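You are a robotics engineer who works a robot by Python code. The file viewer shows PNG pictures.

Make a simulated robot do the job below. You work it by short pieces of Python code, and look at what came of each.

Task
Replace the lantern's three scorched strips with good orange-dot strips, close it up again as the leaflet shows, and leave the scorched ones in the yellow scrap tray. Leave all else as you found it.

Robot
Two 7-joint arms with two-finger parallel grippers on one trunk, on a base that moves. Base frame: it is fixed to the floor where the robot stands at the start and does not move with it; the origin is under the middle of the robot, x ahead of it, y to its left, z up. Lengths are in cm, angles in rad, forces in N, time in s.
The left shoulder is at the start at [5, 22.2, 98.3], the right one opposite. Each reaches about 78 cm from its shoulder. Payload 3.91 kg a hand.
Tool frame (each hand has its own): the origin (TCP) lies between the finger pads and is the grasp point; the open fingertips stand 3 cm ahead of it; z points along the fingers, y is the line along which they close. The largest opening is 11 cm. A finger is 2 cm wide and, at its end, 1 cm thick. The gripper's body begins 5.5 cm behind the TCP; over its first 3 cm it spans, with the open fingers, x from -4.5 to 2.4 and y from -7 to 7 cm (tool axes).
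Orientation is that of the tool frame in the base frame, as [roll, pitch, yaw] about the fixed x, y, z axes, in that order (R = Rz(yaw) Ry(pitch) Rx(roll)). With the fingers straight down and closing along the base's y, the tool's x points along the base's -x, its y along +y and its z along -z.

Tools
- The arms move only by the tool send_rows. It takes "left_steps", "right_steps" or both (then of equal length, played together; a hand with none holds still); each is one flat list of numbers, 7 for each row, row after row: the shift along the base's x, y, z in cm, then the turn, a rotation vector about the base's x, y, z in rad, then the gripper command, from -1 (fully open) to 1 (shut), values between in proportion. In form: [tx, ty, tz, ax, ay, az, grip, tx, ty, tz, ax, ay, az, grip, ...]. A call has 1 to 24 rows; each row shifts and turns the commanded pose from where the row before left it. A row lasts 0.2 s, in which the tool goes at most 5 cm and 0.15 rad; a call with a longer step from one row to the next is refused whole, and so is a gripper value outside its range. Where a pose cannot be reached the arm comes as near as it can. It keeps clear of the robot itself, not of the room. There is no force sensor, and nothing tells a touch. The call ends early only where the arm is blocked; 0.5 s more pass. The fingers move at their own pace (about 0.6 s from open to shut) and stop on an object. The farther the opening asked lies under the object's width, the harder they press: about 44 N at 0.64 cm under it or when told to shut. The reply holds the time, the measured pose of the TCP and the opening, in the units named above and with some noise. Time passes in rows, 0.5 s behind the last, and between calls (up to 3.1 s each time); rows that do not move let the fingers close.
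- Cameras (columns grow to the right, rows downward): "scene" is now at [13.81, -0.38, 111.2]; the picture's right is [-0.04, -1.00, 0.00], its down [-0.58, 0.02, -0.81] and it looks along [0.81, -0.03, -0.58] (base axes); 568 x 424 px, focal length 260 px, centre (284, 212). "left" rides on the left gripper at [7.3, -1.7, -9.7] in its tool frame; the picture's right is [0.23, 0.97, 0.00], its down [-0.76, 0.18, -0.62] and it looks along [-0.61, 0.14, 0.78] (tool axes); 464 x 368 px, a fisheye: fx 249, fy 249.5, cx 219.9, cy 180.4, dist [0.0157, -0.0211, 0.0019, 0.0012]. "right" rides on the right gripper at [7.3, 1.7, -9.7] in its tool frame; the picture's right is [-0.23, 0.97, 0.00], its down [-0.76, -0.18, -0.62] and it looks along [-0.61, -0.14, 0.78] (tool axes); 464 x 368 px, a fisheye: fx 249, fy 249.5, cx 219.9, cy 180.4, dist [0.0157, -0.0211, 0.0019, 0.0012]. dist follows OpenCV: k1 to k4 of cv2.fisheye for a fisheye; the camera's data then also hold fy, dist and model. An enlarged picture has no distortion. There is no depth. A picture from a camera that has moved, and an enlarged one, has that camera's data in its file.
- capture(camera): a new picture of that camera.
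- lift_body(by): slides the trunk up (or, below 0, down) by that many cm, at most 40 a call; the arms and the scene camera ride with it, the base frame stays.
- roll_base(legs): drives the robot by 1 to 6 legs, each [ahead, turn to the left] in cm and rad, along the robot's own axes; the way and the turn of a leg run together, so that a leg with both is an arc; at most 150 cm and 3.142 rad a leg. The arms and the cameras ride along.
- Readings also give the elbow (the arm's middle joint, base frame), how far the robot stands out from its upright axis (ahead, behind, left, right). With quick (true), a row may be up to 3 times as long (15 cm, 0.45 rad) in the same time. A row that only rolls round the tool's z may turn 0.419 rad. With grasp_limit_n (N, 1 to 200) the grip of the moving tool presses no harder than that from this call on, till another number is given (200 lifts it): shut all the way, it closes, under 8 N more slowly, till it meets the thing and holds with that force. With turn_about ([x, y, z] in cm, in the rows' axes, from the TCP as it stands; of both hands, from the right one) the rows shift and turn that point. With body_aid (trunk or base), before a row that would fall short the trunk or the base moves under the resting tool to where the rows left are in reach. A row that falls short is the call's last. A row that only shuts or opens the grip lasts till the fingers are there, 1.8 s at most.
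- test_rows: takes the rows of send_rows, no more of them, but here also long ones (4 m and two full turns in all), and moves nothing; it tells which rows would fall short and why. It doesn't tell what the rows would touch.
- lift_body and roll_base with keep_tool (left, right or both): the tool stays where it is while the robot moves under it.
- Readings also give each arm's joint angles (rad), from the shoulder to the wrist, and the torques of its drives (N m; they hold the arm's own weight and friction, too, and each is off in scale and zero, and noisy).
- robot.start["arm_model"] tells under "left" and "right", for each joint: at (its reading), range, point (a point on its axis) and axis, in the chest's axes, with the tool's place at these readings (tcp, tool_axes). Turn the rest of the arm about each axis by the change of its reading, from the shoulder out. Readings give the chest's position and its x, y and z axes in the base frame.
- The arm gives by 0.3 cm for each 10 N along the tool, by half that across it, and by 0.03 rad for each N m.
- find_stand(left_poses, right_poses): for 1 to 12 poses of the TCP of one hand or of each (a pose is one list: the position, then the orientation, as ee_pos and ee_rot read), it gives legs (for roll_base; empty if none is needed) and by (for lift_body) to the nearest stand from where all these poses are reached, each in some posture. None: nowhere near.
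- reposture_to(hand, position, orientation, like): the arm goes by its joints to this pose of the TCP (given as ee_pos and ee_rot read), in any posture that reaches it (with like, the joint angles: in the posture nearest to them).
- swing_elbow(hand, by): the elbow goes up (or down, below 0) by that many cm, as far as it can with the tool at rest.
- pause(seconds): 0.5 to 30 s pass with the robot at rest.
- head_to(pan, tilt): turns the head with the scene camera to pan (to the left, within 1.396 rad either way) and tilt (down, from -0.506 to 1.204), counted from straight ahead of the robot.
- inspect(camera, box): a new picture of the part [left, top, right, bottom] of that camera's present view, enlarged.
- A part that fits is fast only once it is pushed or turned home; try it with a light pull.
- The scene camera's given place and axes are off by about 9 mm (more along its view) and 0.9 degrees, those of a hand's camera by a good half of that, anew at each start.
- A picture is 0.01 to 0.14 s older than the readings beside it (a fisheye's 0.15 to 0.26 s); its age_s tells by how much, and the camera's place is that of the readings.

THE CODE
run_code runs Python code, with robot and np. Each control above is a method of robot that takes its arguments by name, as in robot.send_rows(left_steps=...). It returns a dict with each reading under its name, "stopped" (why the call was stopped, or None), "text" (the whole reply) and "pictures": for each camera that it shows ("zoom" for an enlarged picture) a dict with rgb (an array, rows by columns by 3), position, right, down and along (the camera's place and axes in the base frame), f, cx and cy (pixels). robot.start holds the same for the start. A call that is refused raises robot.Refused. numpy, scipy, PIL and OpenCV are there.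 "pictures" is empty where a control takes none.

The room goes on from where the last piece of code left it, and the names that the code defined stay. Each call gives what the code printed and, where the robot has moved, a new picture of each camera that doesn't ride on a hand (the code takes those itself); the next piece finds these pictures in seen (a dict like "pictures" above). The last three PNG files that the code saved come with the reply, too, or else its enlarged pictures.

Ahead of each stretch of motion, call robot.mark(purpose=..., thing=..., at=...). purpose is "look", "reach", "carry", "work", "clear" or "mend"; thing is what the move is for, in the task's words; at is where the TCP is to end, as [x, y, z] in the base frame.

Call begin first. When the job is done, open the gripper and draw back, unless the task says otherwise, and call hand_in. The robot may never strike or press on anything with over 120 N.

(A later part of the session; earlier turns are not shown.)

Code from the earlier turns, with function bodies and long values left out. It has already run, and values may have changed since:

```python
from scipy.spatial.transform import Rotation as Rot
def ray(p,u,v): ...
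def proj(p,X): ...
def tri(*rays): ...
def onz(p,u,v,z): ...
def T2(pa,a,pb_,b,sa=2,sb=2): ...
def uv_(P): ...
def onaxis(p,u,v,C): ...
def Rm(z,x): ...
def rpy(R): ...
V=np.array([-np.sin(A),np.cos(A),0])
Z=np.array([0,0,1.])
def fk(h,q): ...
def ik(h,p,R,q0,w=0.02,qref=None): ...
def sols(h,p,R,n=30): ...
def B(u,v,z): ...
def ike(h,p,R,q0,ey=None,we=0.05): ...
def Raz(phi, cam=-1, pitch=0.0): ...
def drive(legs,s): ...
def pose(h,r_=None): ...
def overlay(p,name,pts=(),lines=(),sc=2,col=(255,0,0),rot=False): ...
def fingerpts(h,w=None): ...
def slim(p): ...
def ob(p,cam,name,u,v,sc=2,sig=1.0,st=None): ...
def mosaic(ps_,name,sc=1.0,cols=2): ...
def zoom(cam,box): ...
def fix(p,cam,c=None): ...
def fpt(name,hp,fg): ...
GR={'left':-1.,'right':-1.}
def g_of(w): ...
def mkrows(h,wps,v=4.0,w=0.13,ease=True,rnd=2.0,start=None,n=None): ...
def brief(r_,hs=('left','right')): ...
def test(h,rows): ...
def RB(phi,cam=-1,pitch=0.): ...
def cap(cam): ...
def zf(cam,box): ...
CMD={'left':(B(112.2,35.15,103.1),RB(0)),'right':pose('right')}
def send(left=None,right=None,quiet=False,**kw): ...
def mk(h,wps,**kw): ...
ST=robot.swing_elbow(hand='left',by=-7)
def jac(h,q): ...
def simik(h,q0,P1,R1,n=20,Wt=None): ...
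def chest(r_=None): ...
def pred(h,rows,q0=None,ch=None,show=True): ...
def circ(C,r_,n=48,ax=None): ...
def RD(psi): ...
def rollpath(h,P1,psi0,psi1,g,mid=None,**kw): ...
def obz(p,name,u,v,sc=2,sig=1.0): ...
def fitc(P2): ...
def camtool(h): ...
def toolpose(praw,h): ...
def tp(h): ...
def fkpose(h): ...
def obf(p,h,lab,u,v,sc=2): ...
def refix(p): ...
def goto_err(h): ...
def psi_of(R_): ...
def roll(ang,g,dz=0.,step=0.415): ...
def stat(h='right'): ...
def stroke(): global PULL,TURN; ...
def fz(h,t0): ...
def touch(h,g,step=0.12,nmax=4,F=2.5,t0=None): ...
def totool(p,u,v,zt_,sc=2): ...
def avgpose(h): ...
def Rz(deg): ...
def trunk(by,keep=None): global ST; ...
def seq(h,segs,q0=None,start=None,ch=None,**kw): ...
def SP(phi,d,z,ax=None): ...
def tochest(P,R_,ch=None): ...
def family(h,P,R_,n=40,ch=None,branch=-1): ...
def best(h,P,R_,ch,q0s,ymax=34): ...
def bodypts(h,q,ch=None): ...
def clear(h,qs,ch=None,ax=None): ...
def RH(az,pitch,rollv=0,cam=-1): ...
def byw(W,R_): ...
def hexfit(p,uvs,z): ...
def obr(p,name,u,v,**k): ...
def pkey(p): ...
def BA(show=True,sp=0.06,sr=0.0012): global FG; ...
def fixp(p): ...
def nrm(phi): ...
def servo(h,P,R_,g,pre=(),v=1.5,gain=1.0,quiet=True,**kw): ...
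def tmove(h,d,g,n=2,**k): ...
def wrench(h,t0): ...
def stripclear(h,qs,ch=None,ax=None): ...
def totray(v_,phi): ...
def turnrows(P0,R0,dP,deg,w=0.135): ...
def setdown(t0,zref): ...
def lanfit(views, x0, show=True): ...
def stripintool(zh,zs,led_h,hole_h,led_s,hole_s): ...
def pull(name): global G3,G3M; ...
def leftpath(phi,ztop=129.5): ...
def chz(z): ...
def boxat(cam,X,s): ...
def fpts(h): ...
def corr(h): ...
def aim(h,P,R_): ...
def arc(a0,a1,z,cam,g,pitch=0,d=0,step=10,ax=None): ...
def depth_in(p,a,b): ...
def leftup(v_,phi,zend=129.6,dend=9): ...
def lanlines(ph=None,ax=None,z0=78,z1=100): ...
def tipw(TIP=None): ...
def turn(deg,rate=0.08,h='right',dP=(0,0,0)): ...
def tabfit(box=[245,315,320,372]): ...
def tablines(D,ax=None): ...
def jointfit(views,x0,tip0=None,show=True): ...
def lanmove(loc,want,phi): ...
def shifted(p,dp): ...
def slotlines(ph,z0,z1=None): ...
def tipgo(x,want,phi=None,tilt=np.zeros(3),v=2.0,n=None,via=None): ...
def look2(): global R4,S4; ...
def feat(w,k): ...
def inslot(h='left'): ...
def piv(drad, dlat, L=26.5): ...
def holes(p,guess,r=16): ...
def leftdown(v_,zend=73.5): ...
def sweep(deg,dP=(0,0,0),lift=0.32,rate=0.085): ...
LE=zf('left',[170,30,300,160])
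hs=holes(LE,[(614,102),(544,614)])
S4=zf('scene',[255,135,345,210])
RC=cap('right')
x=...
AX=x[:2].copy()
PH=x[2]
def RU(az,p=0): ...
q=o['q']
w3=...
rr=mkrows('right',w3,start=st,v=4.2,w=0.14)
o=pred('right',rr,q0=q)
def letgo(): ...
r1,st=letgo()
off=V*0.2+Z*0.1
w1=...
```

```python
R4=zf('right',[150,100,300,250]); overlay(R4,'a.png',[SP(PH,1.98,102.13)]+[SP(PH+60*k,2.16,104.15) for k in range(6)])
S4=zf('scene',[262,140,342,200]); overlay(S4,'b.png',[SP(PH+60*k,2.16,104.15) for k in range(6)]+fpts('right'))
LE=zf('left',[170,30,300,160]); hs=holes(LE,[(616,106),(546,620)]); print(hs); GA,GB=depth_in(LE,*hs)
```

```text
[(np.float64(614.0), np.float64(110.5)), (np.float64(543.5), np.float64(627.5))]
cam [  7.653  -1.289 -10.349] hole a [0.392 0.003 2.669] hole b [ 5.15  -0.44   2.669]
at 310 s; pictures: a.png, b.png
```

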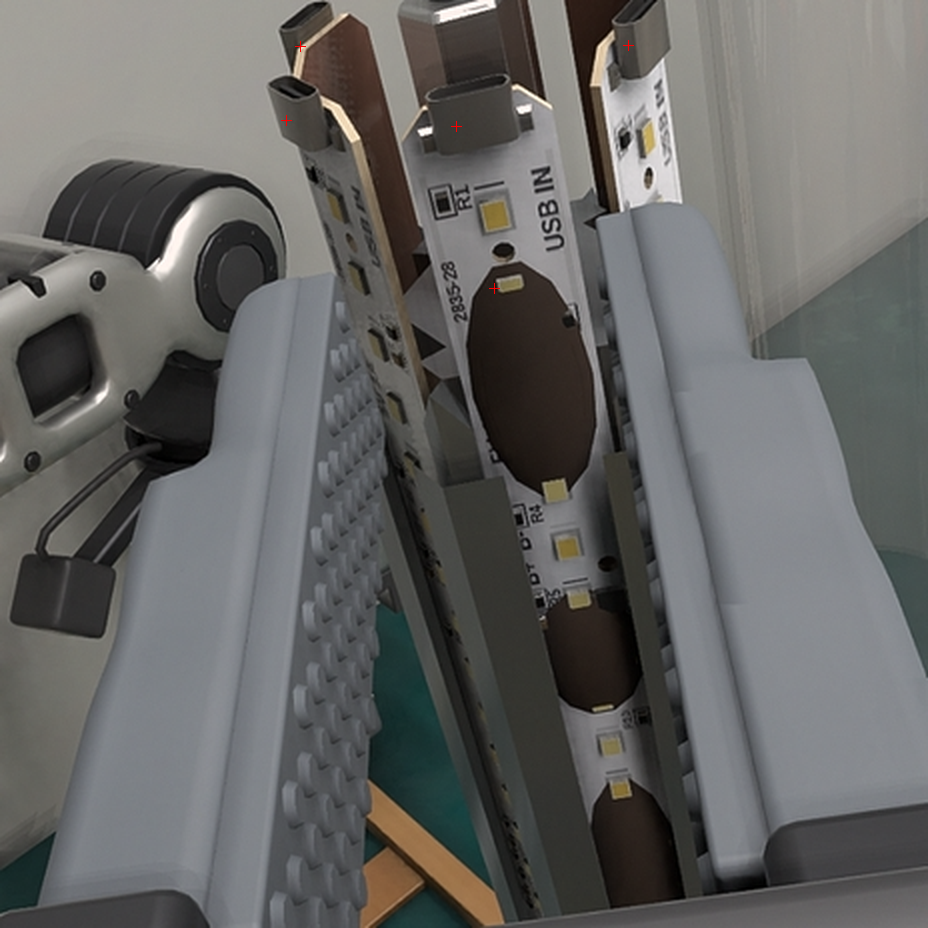

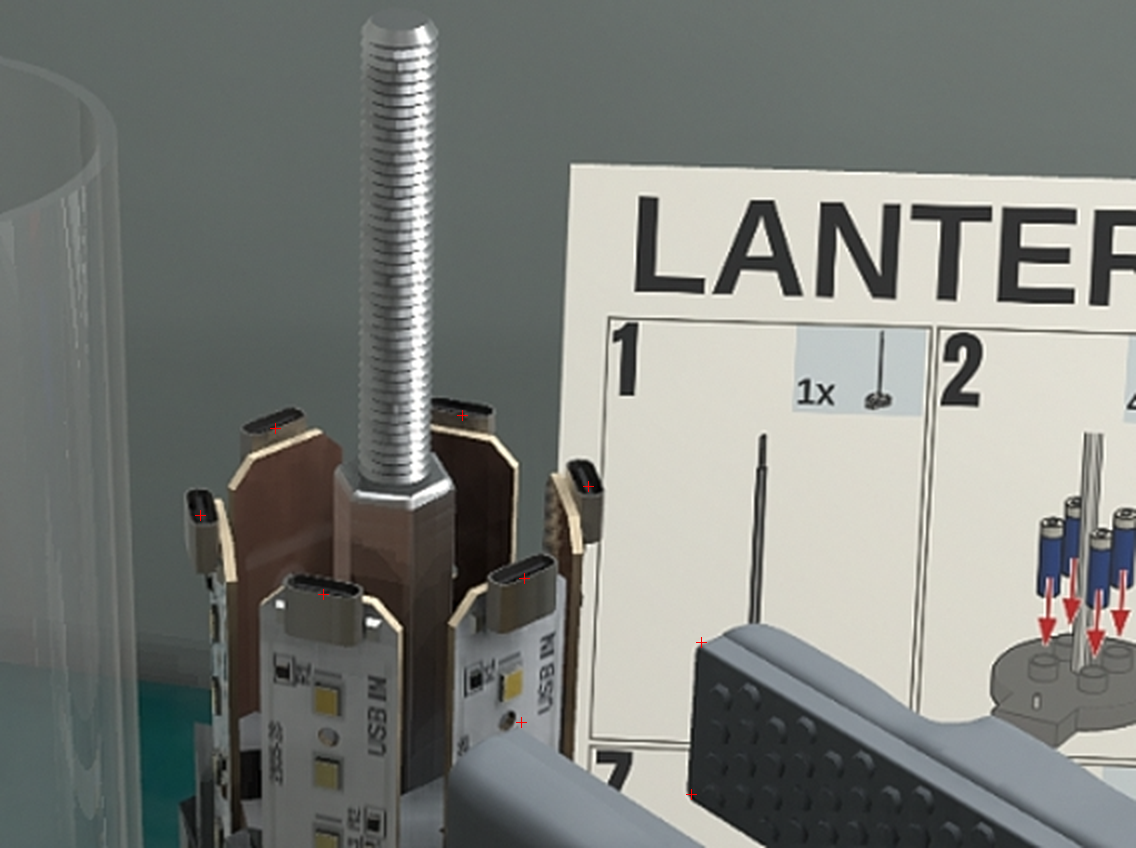

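```python
GA_L=GA.copy(); TIPT=np.array([GA[0]+26.5,0,GA[2]])
HA,HB=depth_in(R4,(928-503,928-251),(928-607,928-563))
x=lanfit([(S4,{0:(522,571),-1:(324,587),-2:(201,504),-3:(273,420),2:(462,408),1:(585,476),'rod':(399,22)})],[*AX,PH])
Pm,Rm_=corr('right'); X,e=tri(ray(R4,503/2,251/2),ray(S4,508/2,719/2)); print('tri',Rm_.T@(X-Pm),e,uv_(X))
print('model',Rm_.T@(SP(x[2],1.98,102.13,x[:2])-Pm))
print('USB top by ray', totool(R4,468,84,HA[2]-0.18))
```

```text
cam [ 7.456  1.232 -9.348] hole a [-0.228  0.215  4.839] hole b [-4.988  0.639  4.839]
axis [89.02  19.766] phi 52.32 dz 0.09 r 2.15 max res cm 0.04752622783092141
tri [-0.292  0.164  4.753] [0.13, 0.13] [ 87.973  18.231 102.318]
model [-0.479  0.055  4.628]
USB top by ray [1.802 0.255 4.659]
at 310 s; pictures: none, as the robot has not moved
```

```python
tmove('right',(0,0.2,2.05),g_of(2.4),n=3)
robot.pause(seconds=0.5)
R4=zf('right',[150,110,300,260]); overlay(R4,'a.png')
S4=zf('scene',[270,160,330,205]); overlay(S4,'b.png',fpts('right'))
```

```text
at 312 s; pictures: scene, a.png, b.png
```

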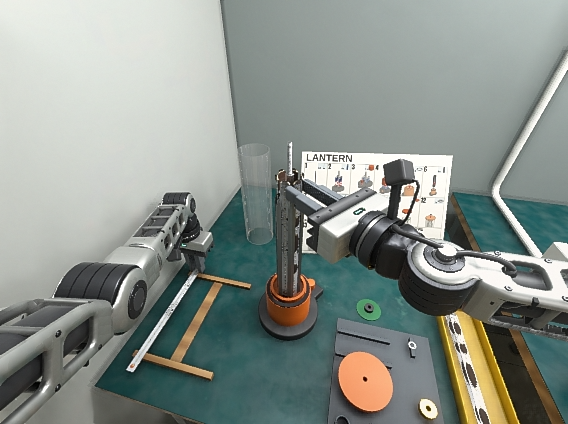

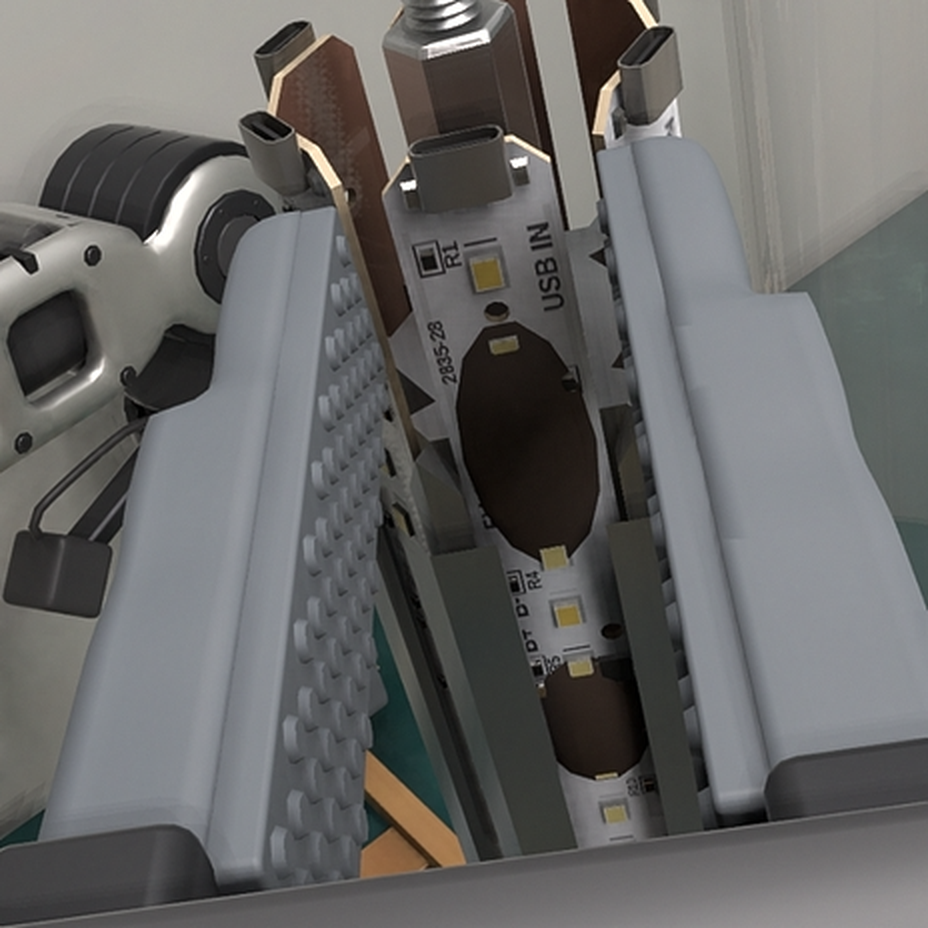

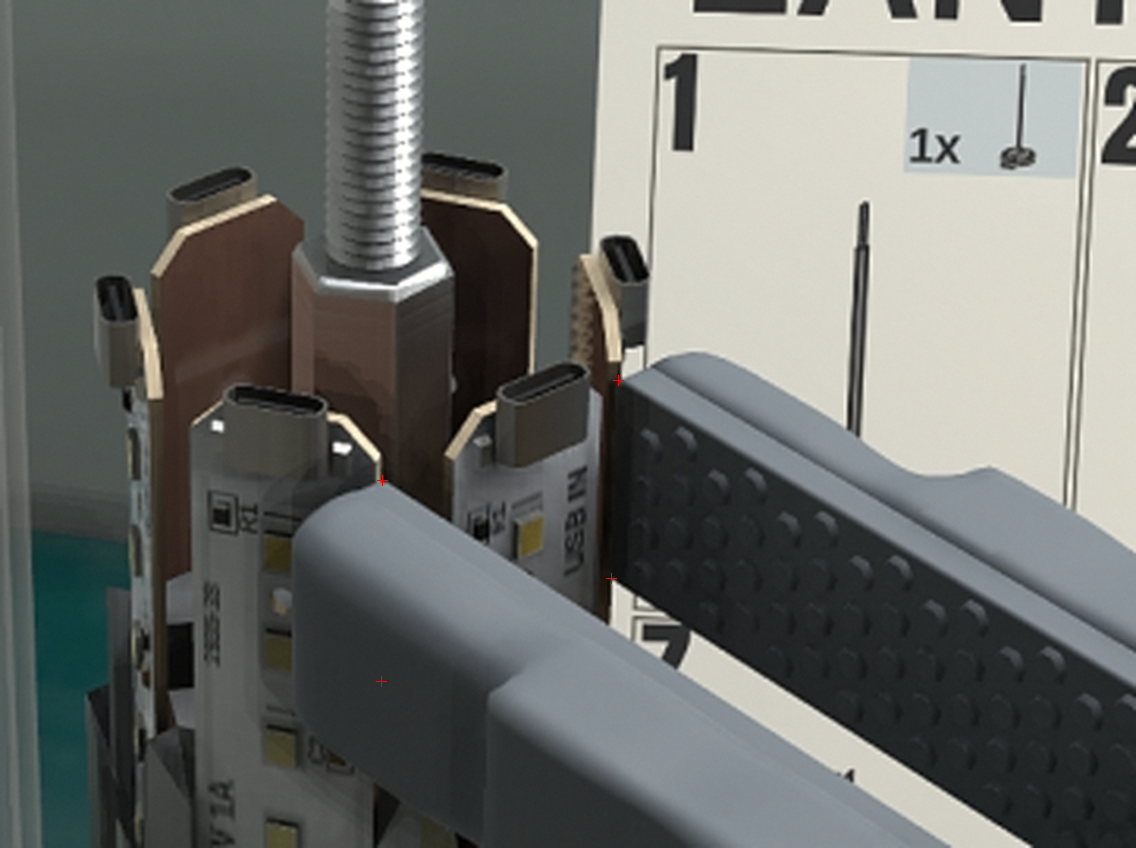

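```python
HA,HB=depth_in(R4,(928-497,928-311),(928-611,928-631))
dz=float(np.clip(HA[2]-2.72,0,0.15)); print(dz)
if HA[2]<2.92:
    if dz>0.04: tmove('right',(0,np.clip(HA[1],-0.1,0.1),dz),g_of(2.4),n=1)
    send(right=[[0,0,0,0,0,0,1]],grasp_limit_n=15,quiet=True); print('w',ST['right_grip_width'])
    a=zf('right',[150,110,300,260]); G3=(CMD['right'][0].copy(),CMD['right'][1].copy())
    robot.mark(purpose='work',thing='pull the third scorched strip out',at=list(G3[0]+[0,0,25.8]))
    send(right=mk('right',[(G3[0]+[0,0,3],None,1)],v=1),quiet=True)
    b=zf('right',[150,110,300,260]); mosaic([a,b],'c.png',sc=1.5)
    S4=zf('scene',[255,130,345,205]); overlay(S4,'b.png')
```

```text
cam [ 7.456  1.232 -9.348] hole a [-0.423  0.031  2.675] hole b [-5.184  0.448  2.675]
0.0
w 1.55
cell 696 696 [(464, 464), (464, 464)]
at 314 s; pictures: scene, c.png, b.png
```

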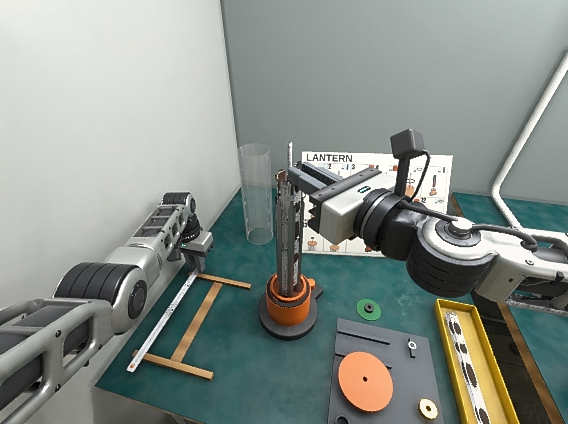

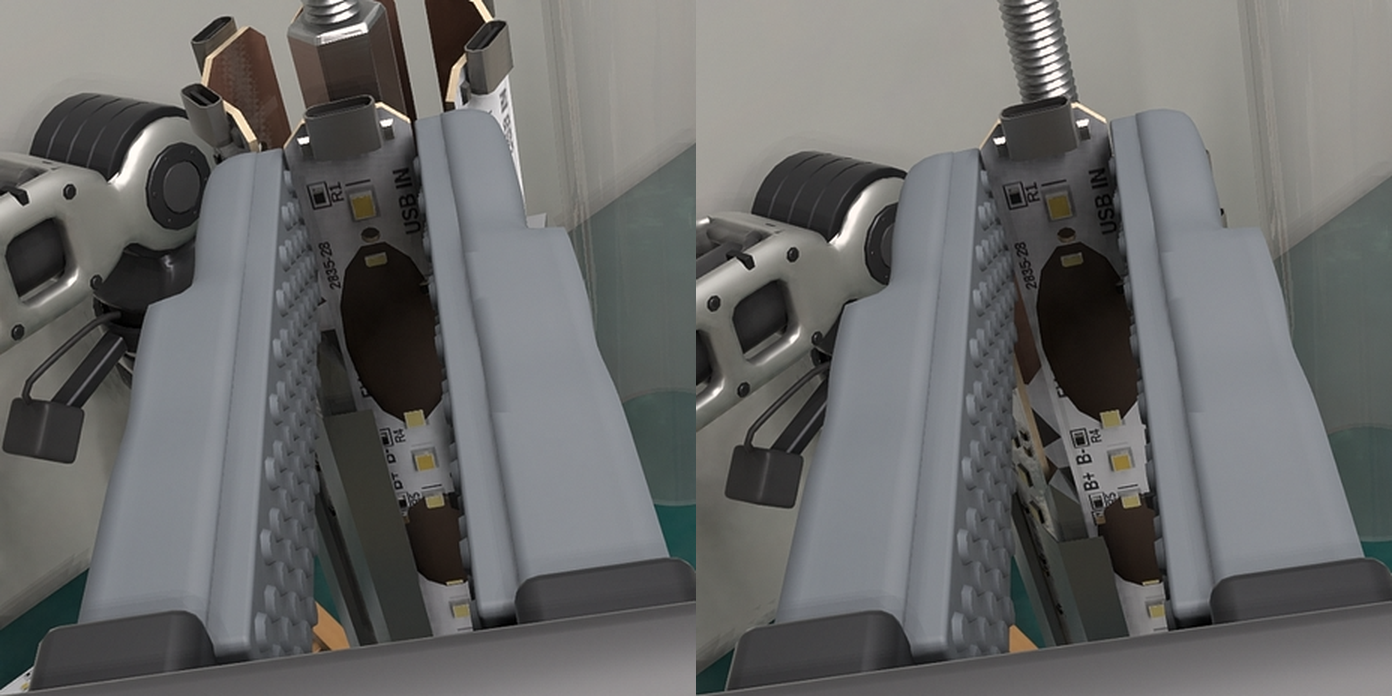

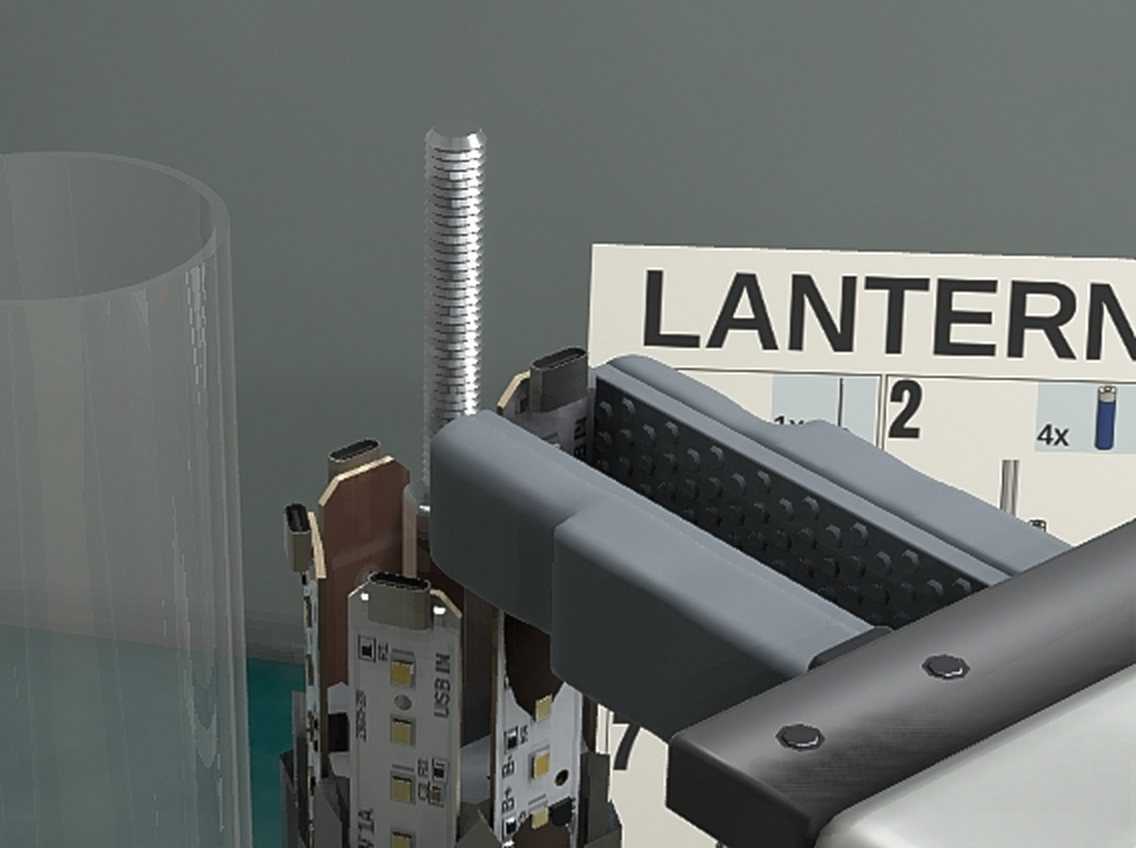

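```python
rr=mk('right',[(G3[0]+[0,0,25.9],None,1)],v=2.4); print(test('right',rr))
send(right=rr)
S4=zf('scene',[255,130,345,215]); overlay(S4,'b.png')
w3=[(CMD['right'][0]+nrm(PH)*3.5+Z*0.4,None,1),(B(86,1,122),RU(35,8),1),(B(91,-13,108),RU(12,42),1),(B(95.5,-18.3,88),RU(0,80),1),(B(96.0,-18.3,76),RD(0),1)]
rr=mk('right',w3,v=4.2,w=0.14); o=pred('right',rr); print(test('right',np.vstack([rr,[[0,0,-2,0,0,0,1]]*3])))
```

```text
every row is in reach
t 316.8 stopped None
 right uvz [ 86.375  16.198 128.3  ] z-axis [ 0.618  0.786 -0.004] x-axis [-0.006  0.009  1.   ] w 1.55 q [ 2.22  0.52 -1.73  1.89  0.6  -0.41 -1.59] tq [ 6.47 -0.53  8.74 -2.93 -0.4  -0.04  0.01] elbow [ 66.2 -26.2 126.9]
  meas-cmd right [-0.093 -0.175 -0.1  ] [-9.072 -5.853 -7.532]
right rows 19: q end [ 1.55  0.46 -2.27  0.92  2.03 -1.02 -2.81] margin 0.19 (j7) maxdq 0.18 elbow v -37.0..-24.9 z>=109.3 end [ 71.9 -24.9 109.3] wrist v<=-0.5 err 0.00
every row is in reach
at 317 s; pictures: scene, b.png
```

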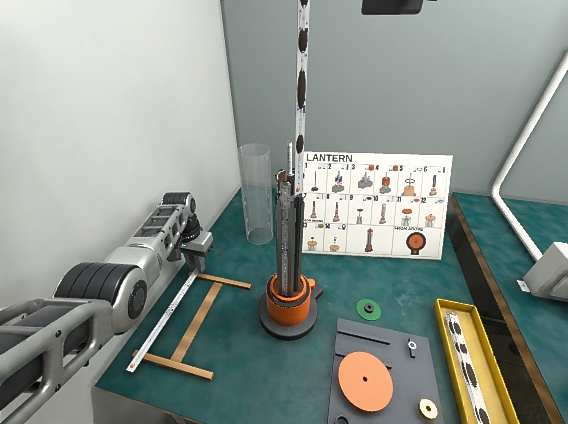

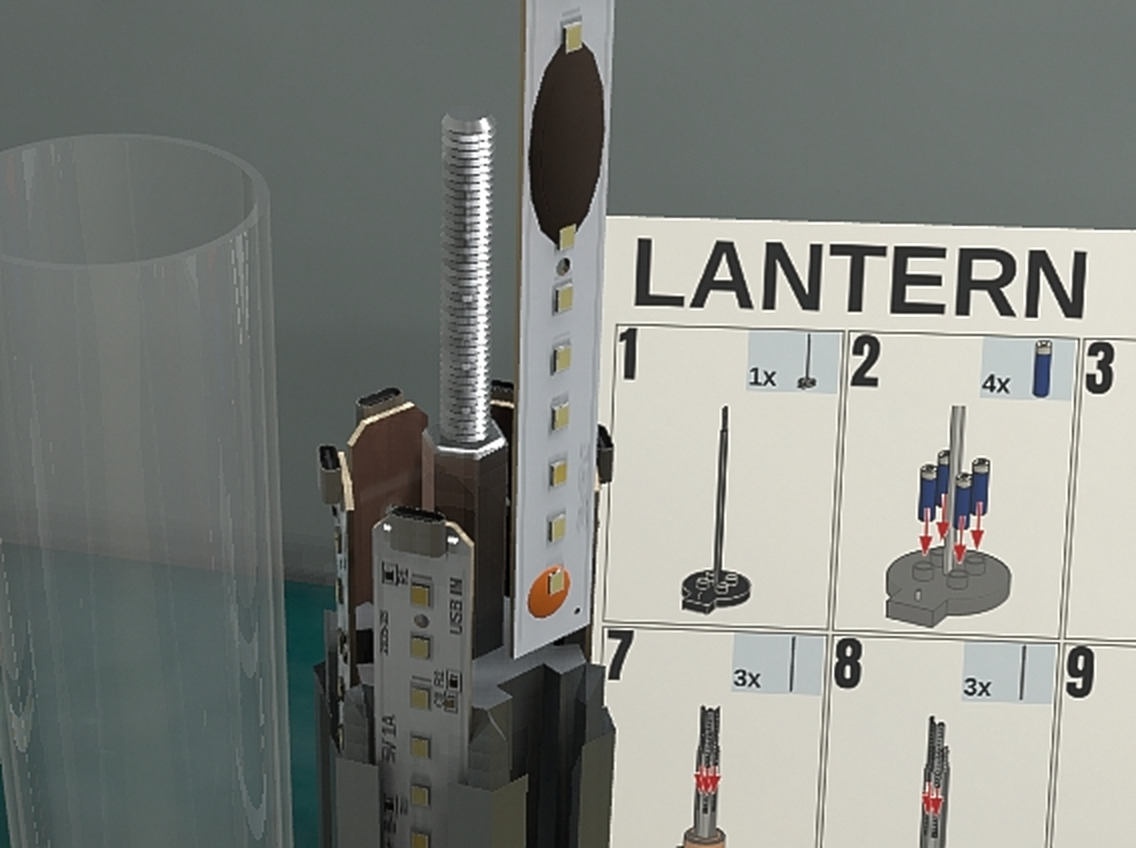

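```python
w3[-1]=(B(96.0,-18.4,75),RD(0),1)
rr=mk('right',w3,v=4.2,w=0.14)
robot.mark(purpose='carry',thing='scorched strip to the yellow scrap tray',at=list(B(96,-18.4,70.2)))
send(right=rr)
S4=zf('scene',[410,260,568,424]); overlay(S4,'b.png')
RC=cap('right'); overlay(RC,'c.png')
```

```text
t 321.1 stopped None
 right uvz [ 95.936 -18.677  74.94 ] z-axis [-0.002 -0.004 -1.   ] x-axis [ 1.     0.006 -0.002] w 1.55 q [ 1.46  0.48 -2.11  0.89  1.89 -1.06 -2.8 ] tq [ 9.44 -0.36  5.18 -1.21  0.05  0.08 -0.12] elbow [ 71.4 -25.3 107.5]
  meas-cmd right [-0.064 -0.277 -0.06 ] [-3.599  1.989  6.004]
at 321 s; pictures: scene, b.png, c.png
```

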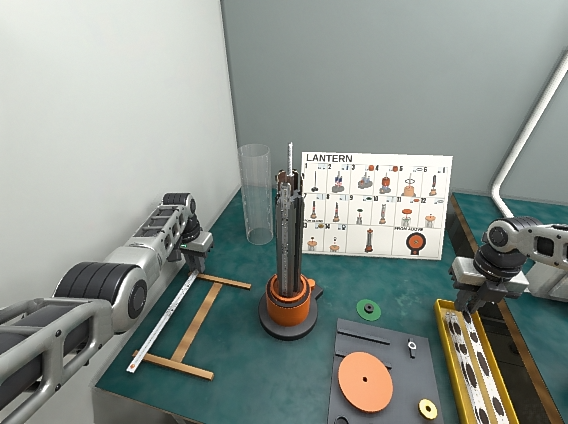

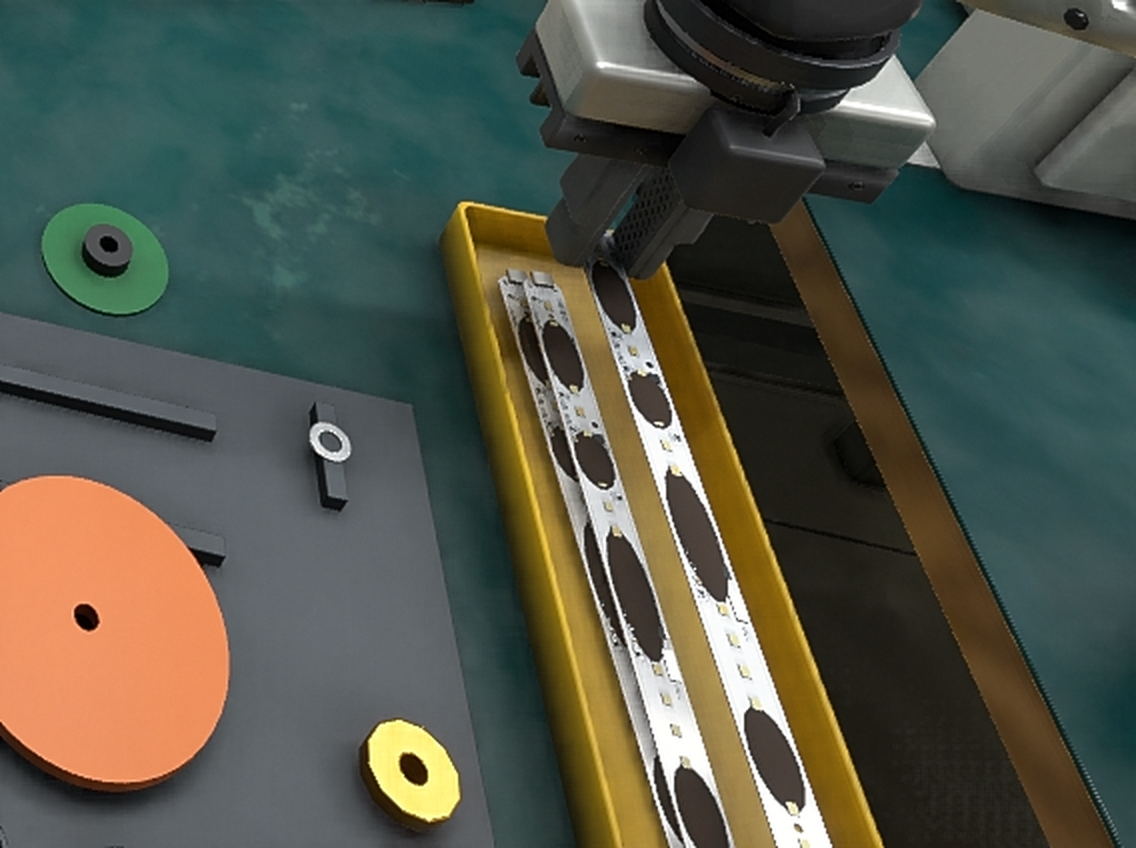

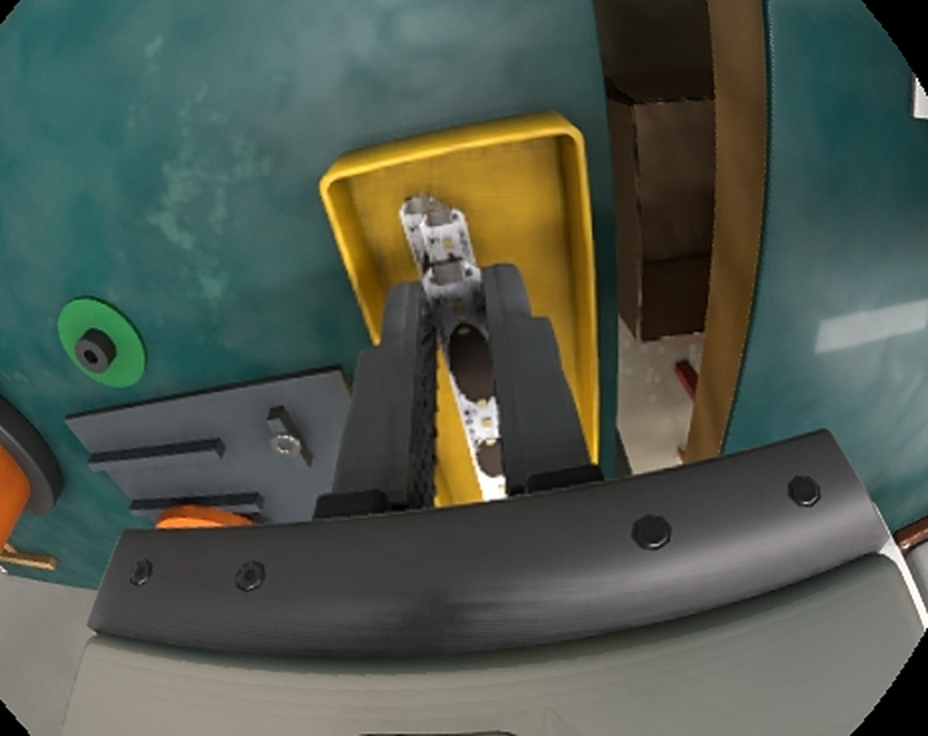

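```python
send(right=mk('right',[(B(96.0,-19.05,70.2),None,1)],n=4),quiet=True)
print(uv_(pose('right')[0]))
robot.mark(purpose='clear',thing='scorched strip in the tray',at=list(B(96,-19,78)))
send(right=[[0,0,0,0,0,0,g_of(2.4)]],quiet=True)
AX=np.array([89.15,19.8])
az0=PH+30
w4=[(B(96,-18.6,78),None,g_of(3)),(B(92,-8,91),RU(35,48),g_of(5)),(SP(az0,9,95),RU(az0,4),g_of(7.5)),(SP(az0,4,95)+V*0.2+Z*0.1,RU(az0),None)]
rr=mk('right',w4,v=4.2,w=0.145); o=pred('right',rr); print(clear('right',o['qs'][:-2])); print(test('right',rr))
def leftup(v_,phi,zend=129.6,dend=9):
    P0=CMD['left'][0]
    return [(P0+[0,0,4],None,1),(B(96,min(max(v_,34.5),39),90),RH(0,58),1),(B(94,34,108),RH(-12,22),1),(B(88.5,30.5,123),RH(phi*0.8,3),1),(SP(phi,dend,zend),RB(phi),1)]
rl=mk('left',leftup(47.2,-38,dend=8.5),n=max(24,len(rr))); o=pred('left',rl); print(clear('left',o['qs'][4:]),stripclear('left',o['qs']),o['qs'][:,5].min()); print(test('left',rl))
RC=cap('right'); overlay(RC,'c.png')
```

```text
[ 96.166 -19.258  69.98 ]
right rows 19: q end [ 0.86  0.43 -1.07  1.49  2.37 -0.57 -4.58] margin -1.57 (j7) maxdq 0.57 elbow v -35.9..-24.0 z>=93.9 end [ 66.2 -24.   93.9] wrist v<=-3.0 err 0.00
lantern 2.1 lowest 67.6 wall 40.4
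every row is in reach
left rows 24: q end [ 1.17 -0.02  0.22  2.21  0.76 -1.88  0.01] margin 0.13 (j6) maxdq 0.25 elbow v 31.2..39.4 z>=88.2 end [ 72.7  31.2 101.5] wrist v<=47.1 err 0.00
lantern 3.9 lowest 78.3 wall 3.1 strip: lantern 2.9 own arm 8.0 lowest 68.8 -1.8807745314827273
every row is in reach
at 323 s; pictures: scene, c.png
```

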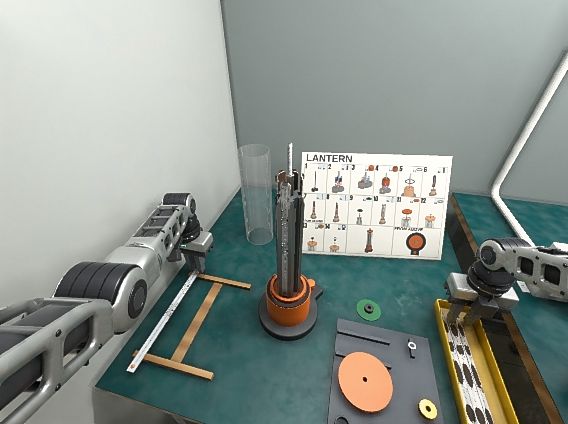

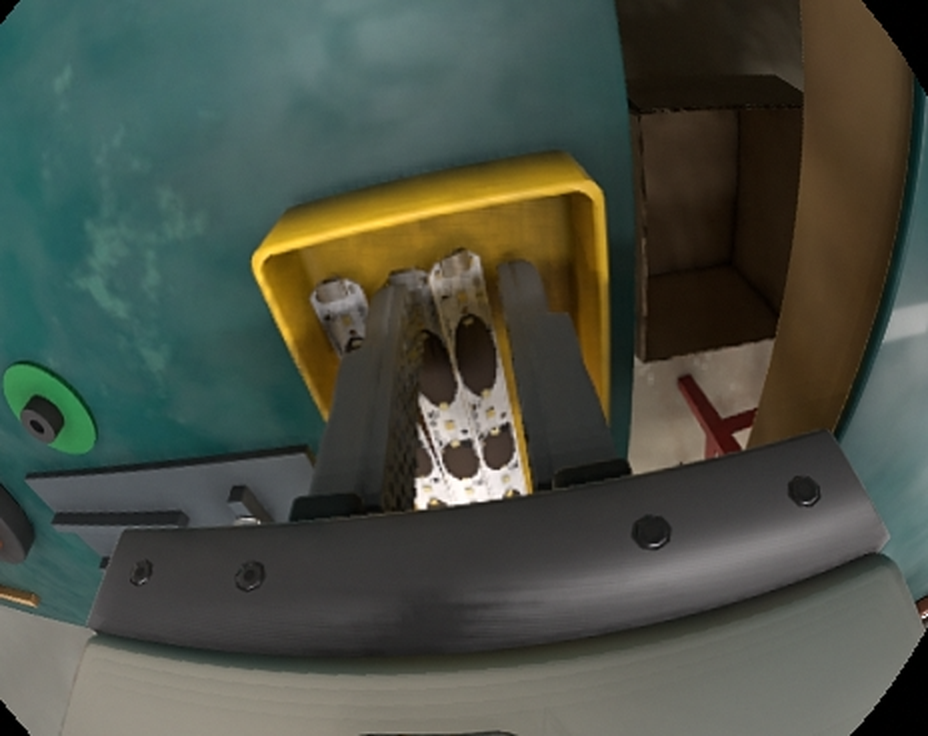

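```python
for mid in ([(B(94,-13,88),RU(8,45),g_of(5)),(SP(55,15,95),RU(42,3),g_of(7))],[(B(93,-10,90),RU(15,45),g_of(5)),(SP(58,11,95),RU(50,0),g_of(7))],[(B(92,-9,90),RU(15,40),g_of(5)),(SP(60,10,95),RU(55,4),g_of(7))]):
    w4=[(B(96,-18.6,78),None,g_of(3))]+mid+[(SP(az0,4,95)+V*0.2+Z*0.1,RU(az0),g_of(7.5))]
    rr=mk('right',w4,v=4.2,w=0.145); o=pred('right',rr); print(clear('right',o['qs'][:-3])); print(np.round(o['qs'][-8:,4:],2).tolist())
P0=CMD['left'][0]
for v1,a1,v2,a2 in ((42,-8,37,-20),(44,-5,38,-20),(43,-12,37,-26)):
    wl=[(P0+[0,0,4],None,1),(B(96,v1,90),RH(a1,58),1),(B(94,v2,108),RH(a2,22),1),(B(88.5,31.5,123),RH(-34,3),1),(SP(-38,8.5,129.6),RB(-38),1)]
    rl=mk('left',wl,n=24); o=pred('left',rl); print(clear('left',o['qs'][4:]),stripclear('left',o['qs']),o['qs'][:,5].min())
```

```text
right rows 20: q end [ 1.5   0.45 -2.02  1.49 -2.29 -0.6   0.59] margin 0.15 (j7) maxdq 0.98 elbow v -36.4..-24.4 z>=101.8 end [ 72.  -24.4 108.4] wrist v<=-3.0 err 0.00
lantern 1.9 lowest 67.6 wall 39.4
[[-0.42, -0.85, -1.34], [-0.6, -0.88, -1.3], [-0.72, -0.75, -1.23], [-0.86, -0.52, -1.07], [-1.18, -0.25, -0.79], [-2.1, -0.25, 0.19], [-2.24, -0.51, 0.5], [-2.29, -0.6, 0.59]]
right rows 20: q end [ 0.76  0.37 -0.91  1.49 -1.    0.66 -1.31] margin 0.15 (j7) maxdq 0.42 elbow v -35.7..-22.4 z>=91.4 end [ 64.9 -22.4  91.6] wrist v<=-3.0 err 0.00
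lantern 0.8 lowest 67.6 wall 38.6
[[-0.27, -0.65, -1.44], [-0.49, -0.62, -1.37], [-0.7, -0.58, -1.3], [-0.86, -0.41, -1.18], [-1.09, -0.1, -1.0], [-1.14, 0.32, -1.11], [-1.03, 0.58, -1.26], [-1.0, 0.66, -1.31]]
right rows 20: q end [ 0.85  0.43 -1.06  1.49 -0.78  0.57 -1.42] margin 0.15 (j7) maxdq 0.32 elbow v -35.7..-23.9 z>=93.8 end [ 66.1 -23.9  93.8] wrist v<=-3.0 err 0.00
lantern 0.8 lowest 67.5 wall 38.6
[[-0.14, -0.6, -1.48], [-0.31, -0.55, -1.43], [-0.49, -0.48, -1.38], [-0.66, -0.38, -1.32], [-0.82, -0.1, -1.22], [-0.87, 0.22, -1.27], [-0.81, 0.49, -1.39], [-0.78, 0.57, -1.42]]
left rows 24: q end [ 1.18 -0.03  0.23  2.21  0.75 -1.89 -0.01] margin 0.11 (j6) maxdq 0.24 elbow v 30.7..39.5 z>=88.9 end [ 72.7  30.7 101.6] wrist v<=47.1 err 0.00
lantern 8.0 lowest 78.4 wall 1.3 strip: lantern 2.9 own arm 7.7 lowest 68.9 -1.8930279693208334
left rows 24: q end [ 1.17 -0.03  0.23  2.21  0.75 -1.89 -0.  ] margin 0.12 (j6) maxdq 0.23 elbow v 30.9..39.5 z>=89.0 end [ 72.7  30.9 101.6] wrist v<=47.1 err 0.00
lantern 8.8 lowest 78.7 wall 0.3 strip: lantern 2.9 own arm 7.8 lowest 68.9 -1.8880282821223389
left rows 24: q end [ 1.18 -0.05  0.24  2.21  0.74 -1.9  -0.02] margin 0.10 (j6) maxdq 0.22 elbow v 30.3..39.5 z>=89.3 end [ 72.7  30.3 101.7] wrist v<=47.1 err 0.00
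lantern 8.8 lowest 78.3 wall 0.6 strip: lantern 2.9 own arm 7.4 lowest 68.9 -1.9040050334626526
at 323 s; pictures: none, as the robot has not moved
```

```python
import io,contextlib
rng=np.random.default_rng(1); out=[]
for it in range(70):
    u1,v1,z1,a1,p1=rng.uniform([92,34,84,-15,45],[100,44,96,25,70]); u2,v2,z2,a2,p2=rng.uniform([88,30,104,-25,0],[100,42,116,20,30]); u3,v3,a3=rng.uniform([85,27,-38],[95,36,0])
    wl=[(P0+[0,0,4],None,1),(B(u1,v1,z1),RH(a1,p1),1),(B(u2,v2,z2),RH(a2,p2),1),(B(u3,v3,125),RH(a3,2),1),(SP(-35,8.5,129.6),RB(-35),1)]
    rl=mk('left',wl,v=5,w=0.2); o=pred('left',rl,show=False)
    out.append((o['el'][-1,1],len(rl),o['margin'],o['el'][:,1].max(),o['wr'][3:,1].max(),np.round([u1,v1,z1,a1,p1,u2,v2,z2,a2,p2,u3,v3,a3]).tolist()))
out.sort(reverse=True)
for a in out[:8]+out[-2:]: print(np.round(a[:5],2),a[5])
```

```text
[39.23 18.    0.27 41.34 42.28] [96.0, 44.0, 86.0, 23.0, 53.0, 93.0, 40.0, 109.0, -0.0, 1.0, 93.0, 32.0, -25.0]
[37.19 18.    0.27 39.54 43.62] [98.0, 37.0, 85.0, 24.0, 59.0, 97.0, 36.0, 111.0, -23.0, 6.0, 92.0, 32.0, -32.0]
[36.81 19.    0.26 39.43 37.32] [97.0, 37.0, 89.0, 23.0, 61.0, 95.0, 31.0, 105.0, -15.0, 4.0, 95.0, 27.0, -24.0]
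[36.67 17.    0.26 40.29 43.97] [94.0, 38.0, 87.0, 19.0, 55.0, 100.0, 38.0, 112.0, -2.0, 9.0, 89.0, 35.0, -30.0]
[36.08 18.    0.18 39.43 44.41] [98.0, 43.0, 94.0, -0.0, 63.0, 98.0, 32.0, 106.0, 4.0, 8.0, 87.0, 30.0, -37.0]
[35.73 17.    0.24 39.43 38.83] [98.0, 41.0, 86.0, 18.0, 65.0, 92.0, 34.0, 105.0, -5.0, 3.0, 90.0, 33.0, -16.0]
[35.49 18.    0.23 39.43 42.01] [98.0, 43.0, 93.0, 22.0, 55.0, 88.0, 32.0, 107.0, -23.0, 3.0, 90.0, 29.0, -27.0]
[35.3  17.    0.21 39.43 42.4 ] [93.0, 41.0, 92.0, 9.0, 46.0, 93.0, 38.0, 106.0, -8.0, 1.0, 86.0, 29.0, -22.0]
[27.54 18.    0.04 39.43 40.61] [99.0, 34.0, 94.0, -6.0, 65.0, 96.0, 40.0, 109.0, -5.0, 28.0, 86.0, 28.0, -1.0]
[26.49 19.    0.02 39.43 40.63] [100.0, 36.0, 90.0, -9.0, 63.0, 91.0, 32.0, 105.0, -17.0, 6.0, 90.0, 31.0, -2.0]
at 323 s; pictures: none, as the robot has not moved
```

```python
wl=[(P0+[0,0,4],None,1),(B(96,42.5,89),RH(21,55),1),(B(94,39,109),RH(0,2),1),(B(91,32,125),RH(-26,1),1),(SP(-36,8.5,129.6),RB(-36),1)]
rl=mk('left',wl,v=3.8,w=0.12); o=pred('left',rl); print(clear('left',o['qs'][4:]),stripclear('left',o['qs']),o['qs'][:,5].min()); tl=test('left',rl); print(tl)
w4=[(B(96,-18.6,78),None,g_of(3)),(B(92,-9,90),RU(15,40),g_of(5)),(SP(60,10.5,95),RU(55,4),g_of(7.5)),(SP(az0,4,95)+V*0.2+Z*0.1,RU(az0),g_of(7.5))]
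rr=mk('right',w4,n=len(rl)); tr_=test('right',rr); print(tr_,len(rl))
if tl.startswith('every') and tr_.startswith('every') and o['el'][-1,1]>36:
    robot.mark(purpose='carry',thing='third good strip to the lantern',at=list(SP(-36,8.5,129.6)))
    send(left=rl,right=rr)
    RC=cap('right'); overlay(RC,'c.png',[],lanlines(PH,AX,85,99))
    LF=zf('left',[170,30,300,160]); overlay(LF,'a.png',rot=True)
```

```text
left rows 25: q end [ 1.14  0.25  0.06  2.24  0.88 -1.69  0.22] margin 0.28 (j4) maxdq 0.22 elbow v 35.5..40.7 z>=85.7 end [ 71.5  38.6 101. ] wrist v<=47.1 err 0.00
lantern 6.9 lowest 78.0 wall 2.0 strip: lantern 2.7 own arm 13.8 lowest 69.2 -1.6916148900145473
every row is in reach
every row is in reach 25
t 329.4 stopped None
 left uvz [ 82.206  24.956 129.29 ] z-axis [ 0.81  -0.586  0.002] x-axis [ 0.002 -0.001 -1.   ] w 1.53 q [ 1.14  0.24  0.06  2.24  0.88 -1.7   0.21] tq [10.6  -0.32  2.42 -0.56 -0.14  0.88  0.13] elbow [ 71.5  38.7 100.8]
 right uvz [88.741 15.849 94.94 ] z-axis [0.14  0.99  0.002] x-axis [-0.009 -0.001  1.   ] w 7.53 q [ 0.87  0.44 -1.08  1.49 -0.74  0.56 -1.45] tq [ 8.09 -0.79  7.57  4.46  0.43 -0.14 -0.05] elbow [ 66.5 -24.3  93.9]
  meas-cmd left [-0.067  0.16  -0.31 ] [-0.692 -1.658  2.319]
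  meas-cmd right [ 0.131 -0.188 -0.16 ] [ 1.01  -8.738 -4.946]
at 329 s; pictures: scene, c.png, a.png
```

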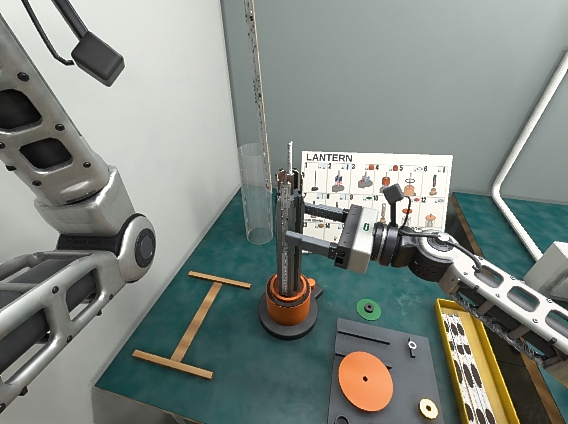

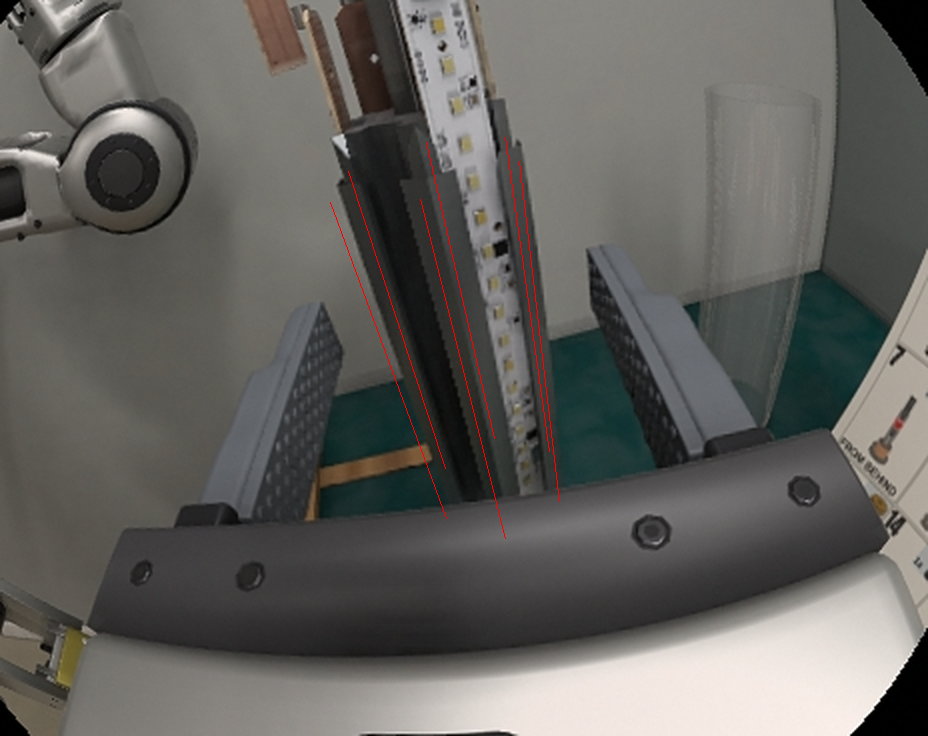

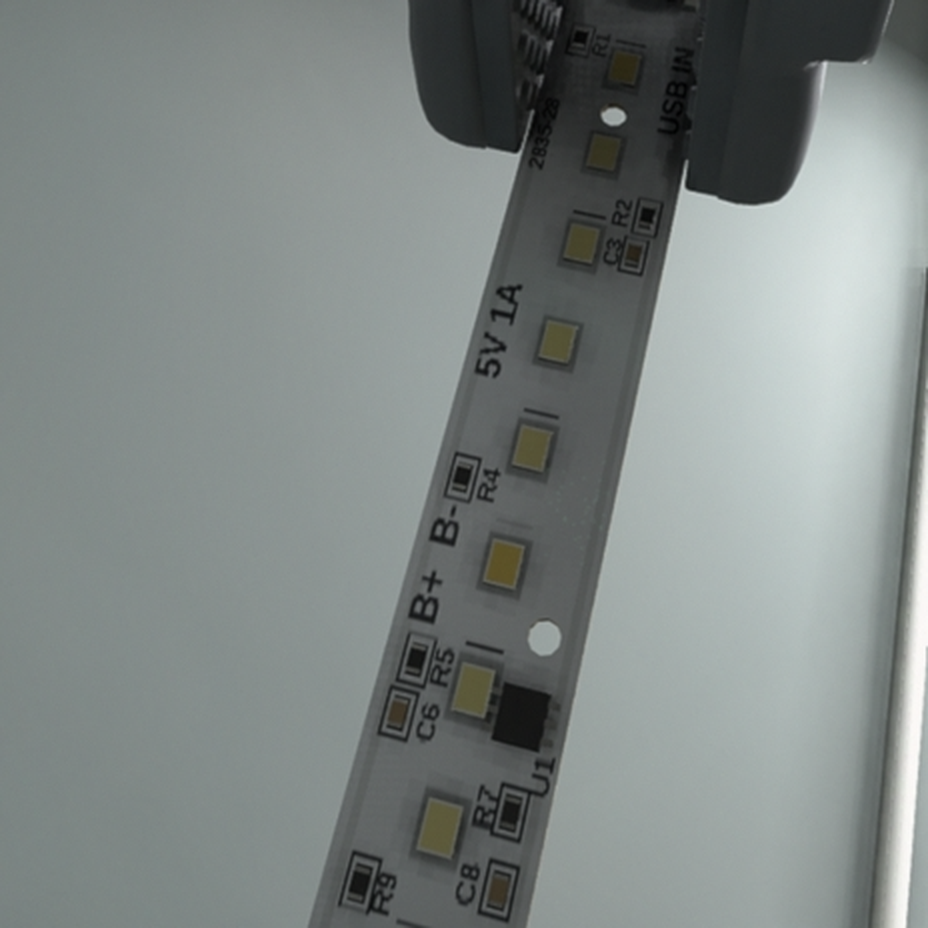

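```python
S2=zf('scene',[245,135,340,206]); overlay(S2,'a.png',[SP(PH+60*k,2.16,104.15) for k in range(6)]+[B(*AX,109.47)]+tipw())
R2=zf('right',[90,0,270,180]); overlay(R2,'b.png',[SP(PH+60*k,2.16,104.15) for k in range(6)]+tipw())
S3=zf('scene',[200,0,340,210]); overlay(S3,'c.png',tipw(),[[tp('left')[0]+tp('left')[1]@np.array([t,s,TIPT[2]]) for t in (0,26.9)] for s in (.8,-.8)])
```

```text
at 329 s; pictures: a.png, b.png, c.png
```

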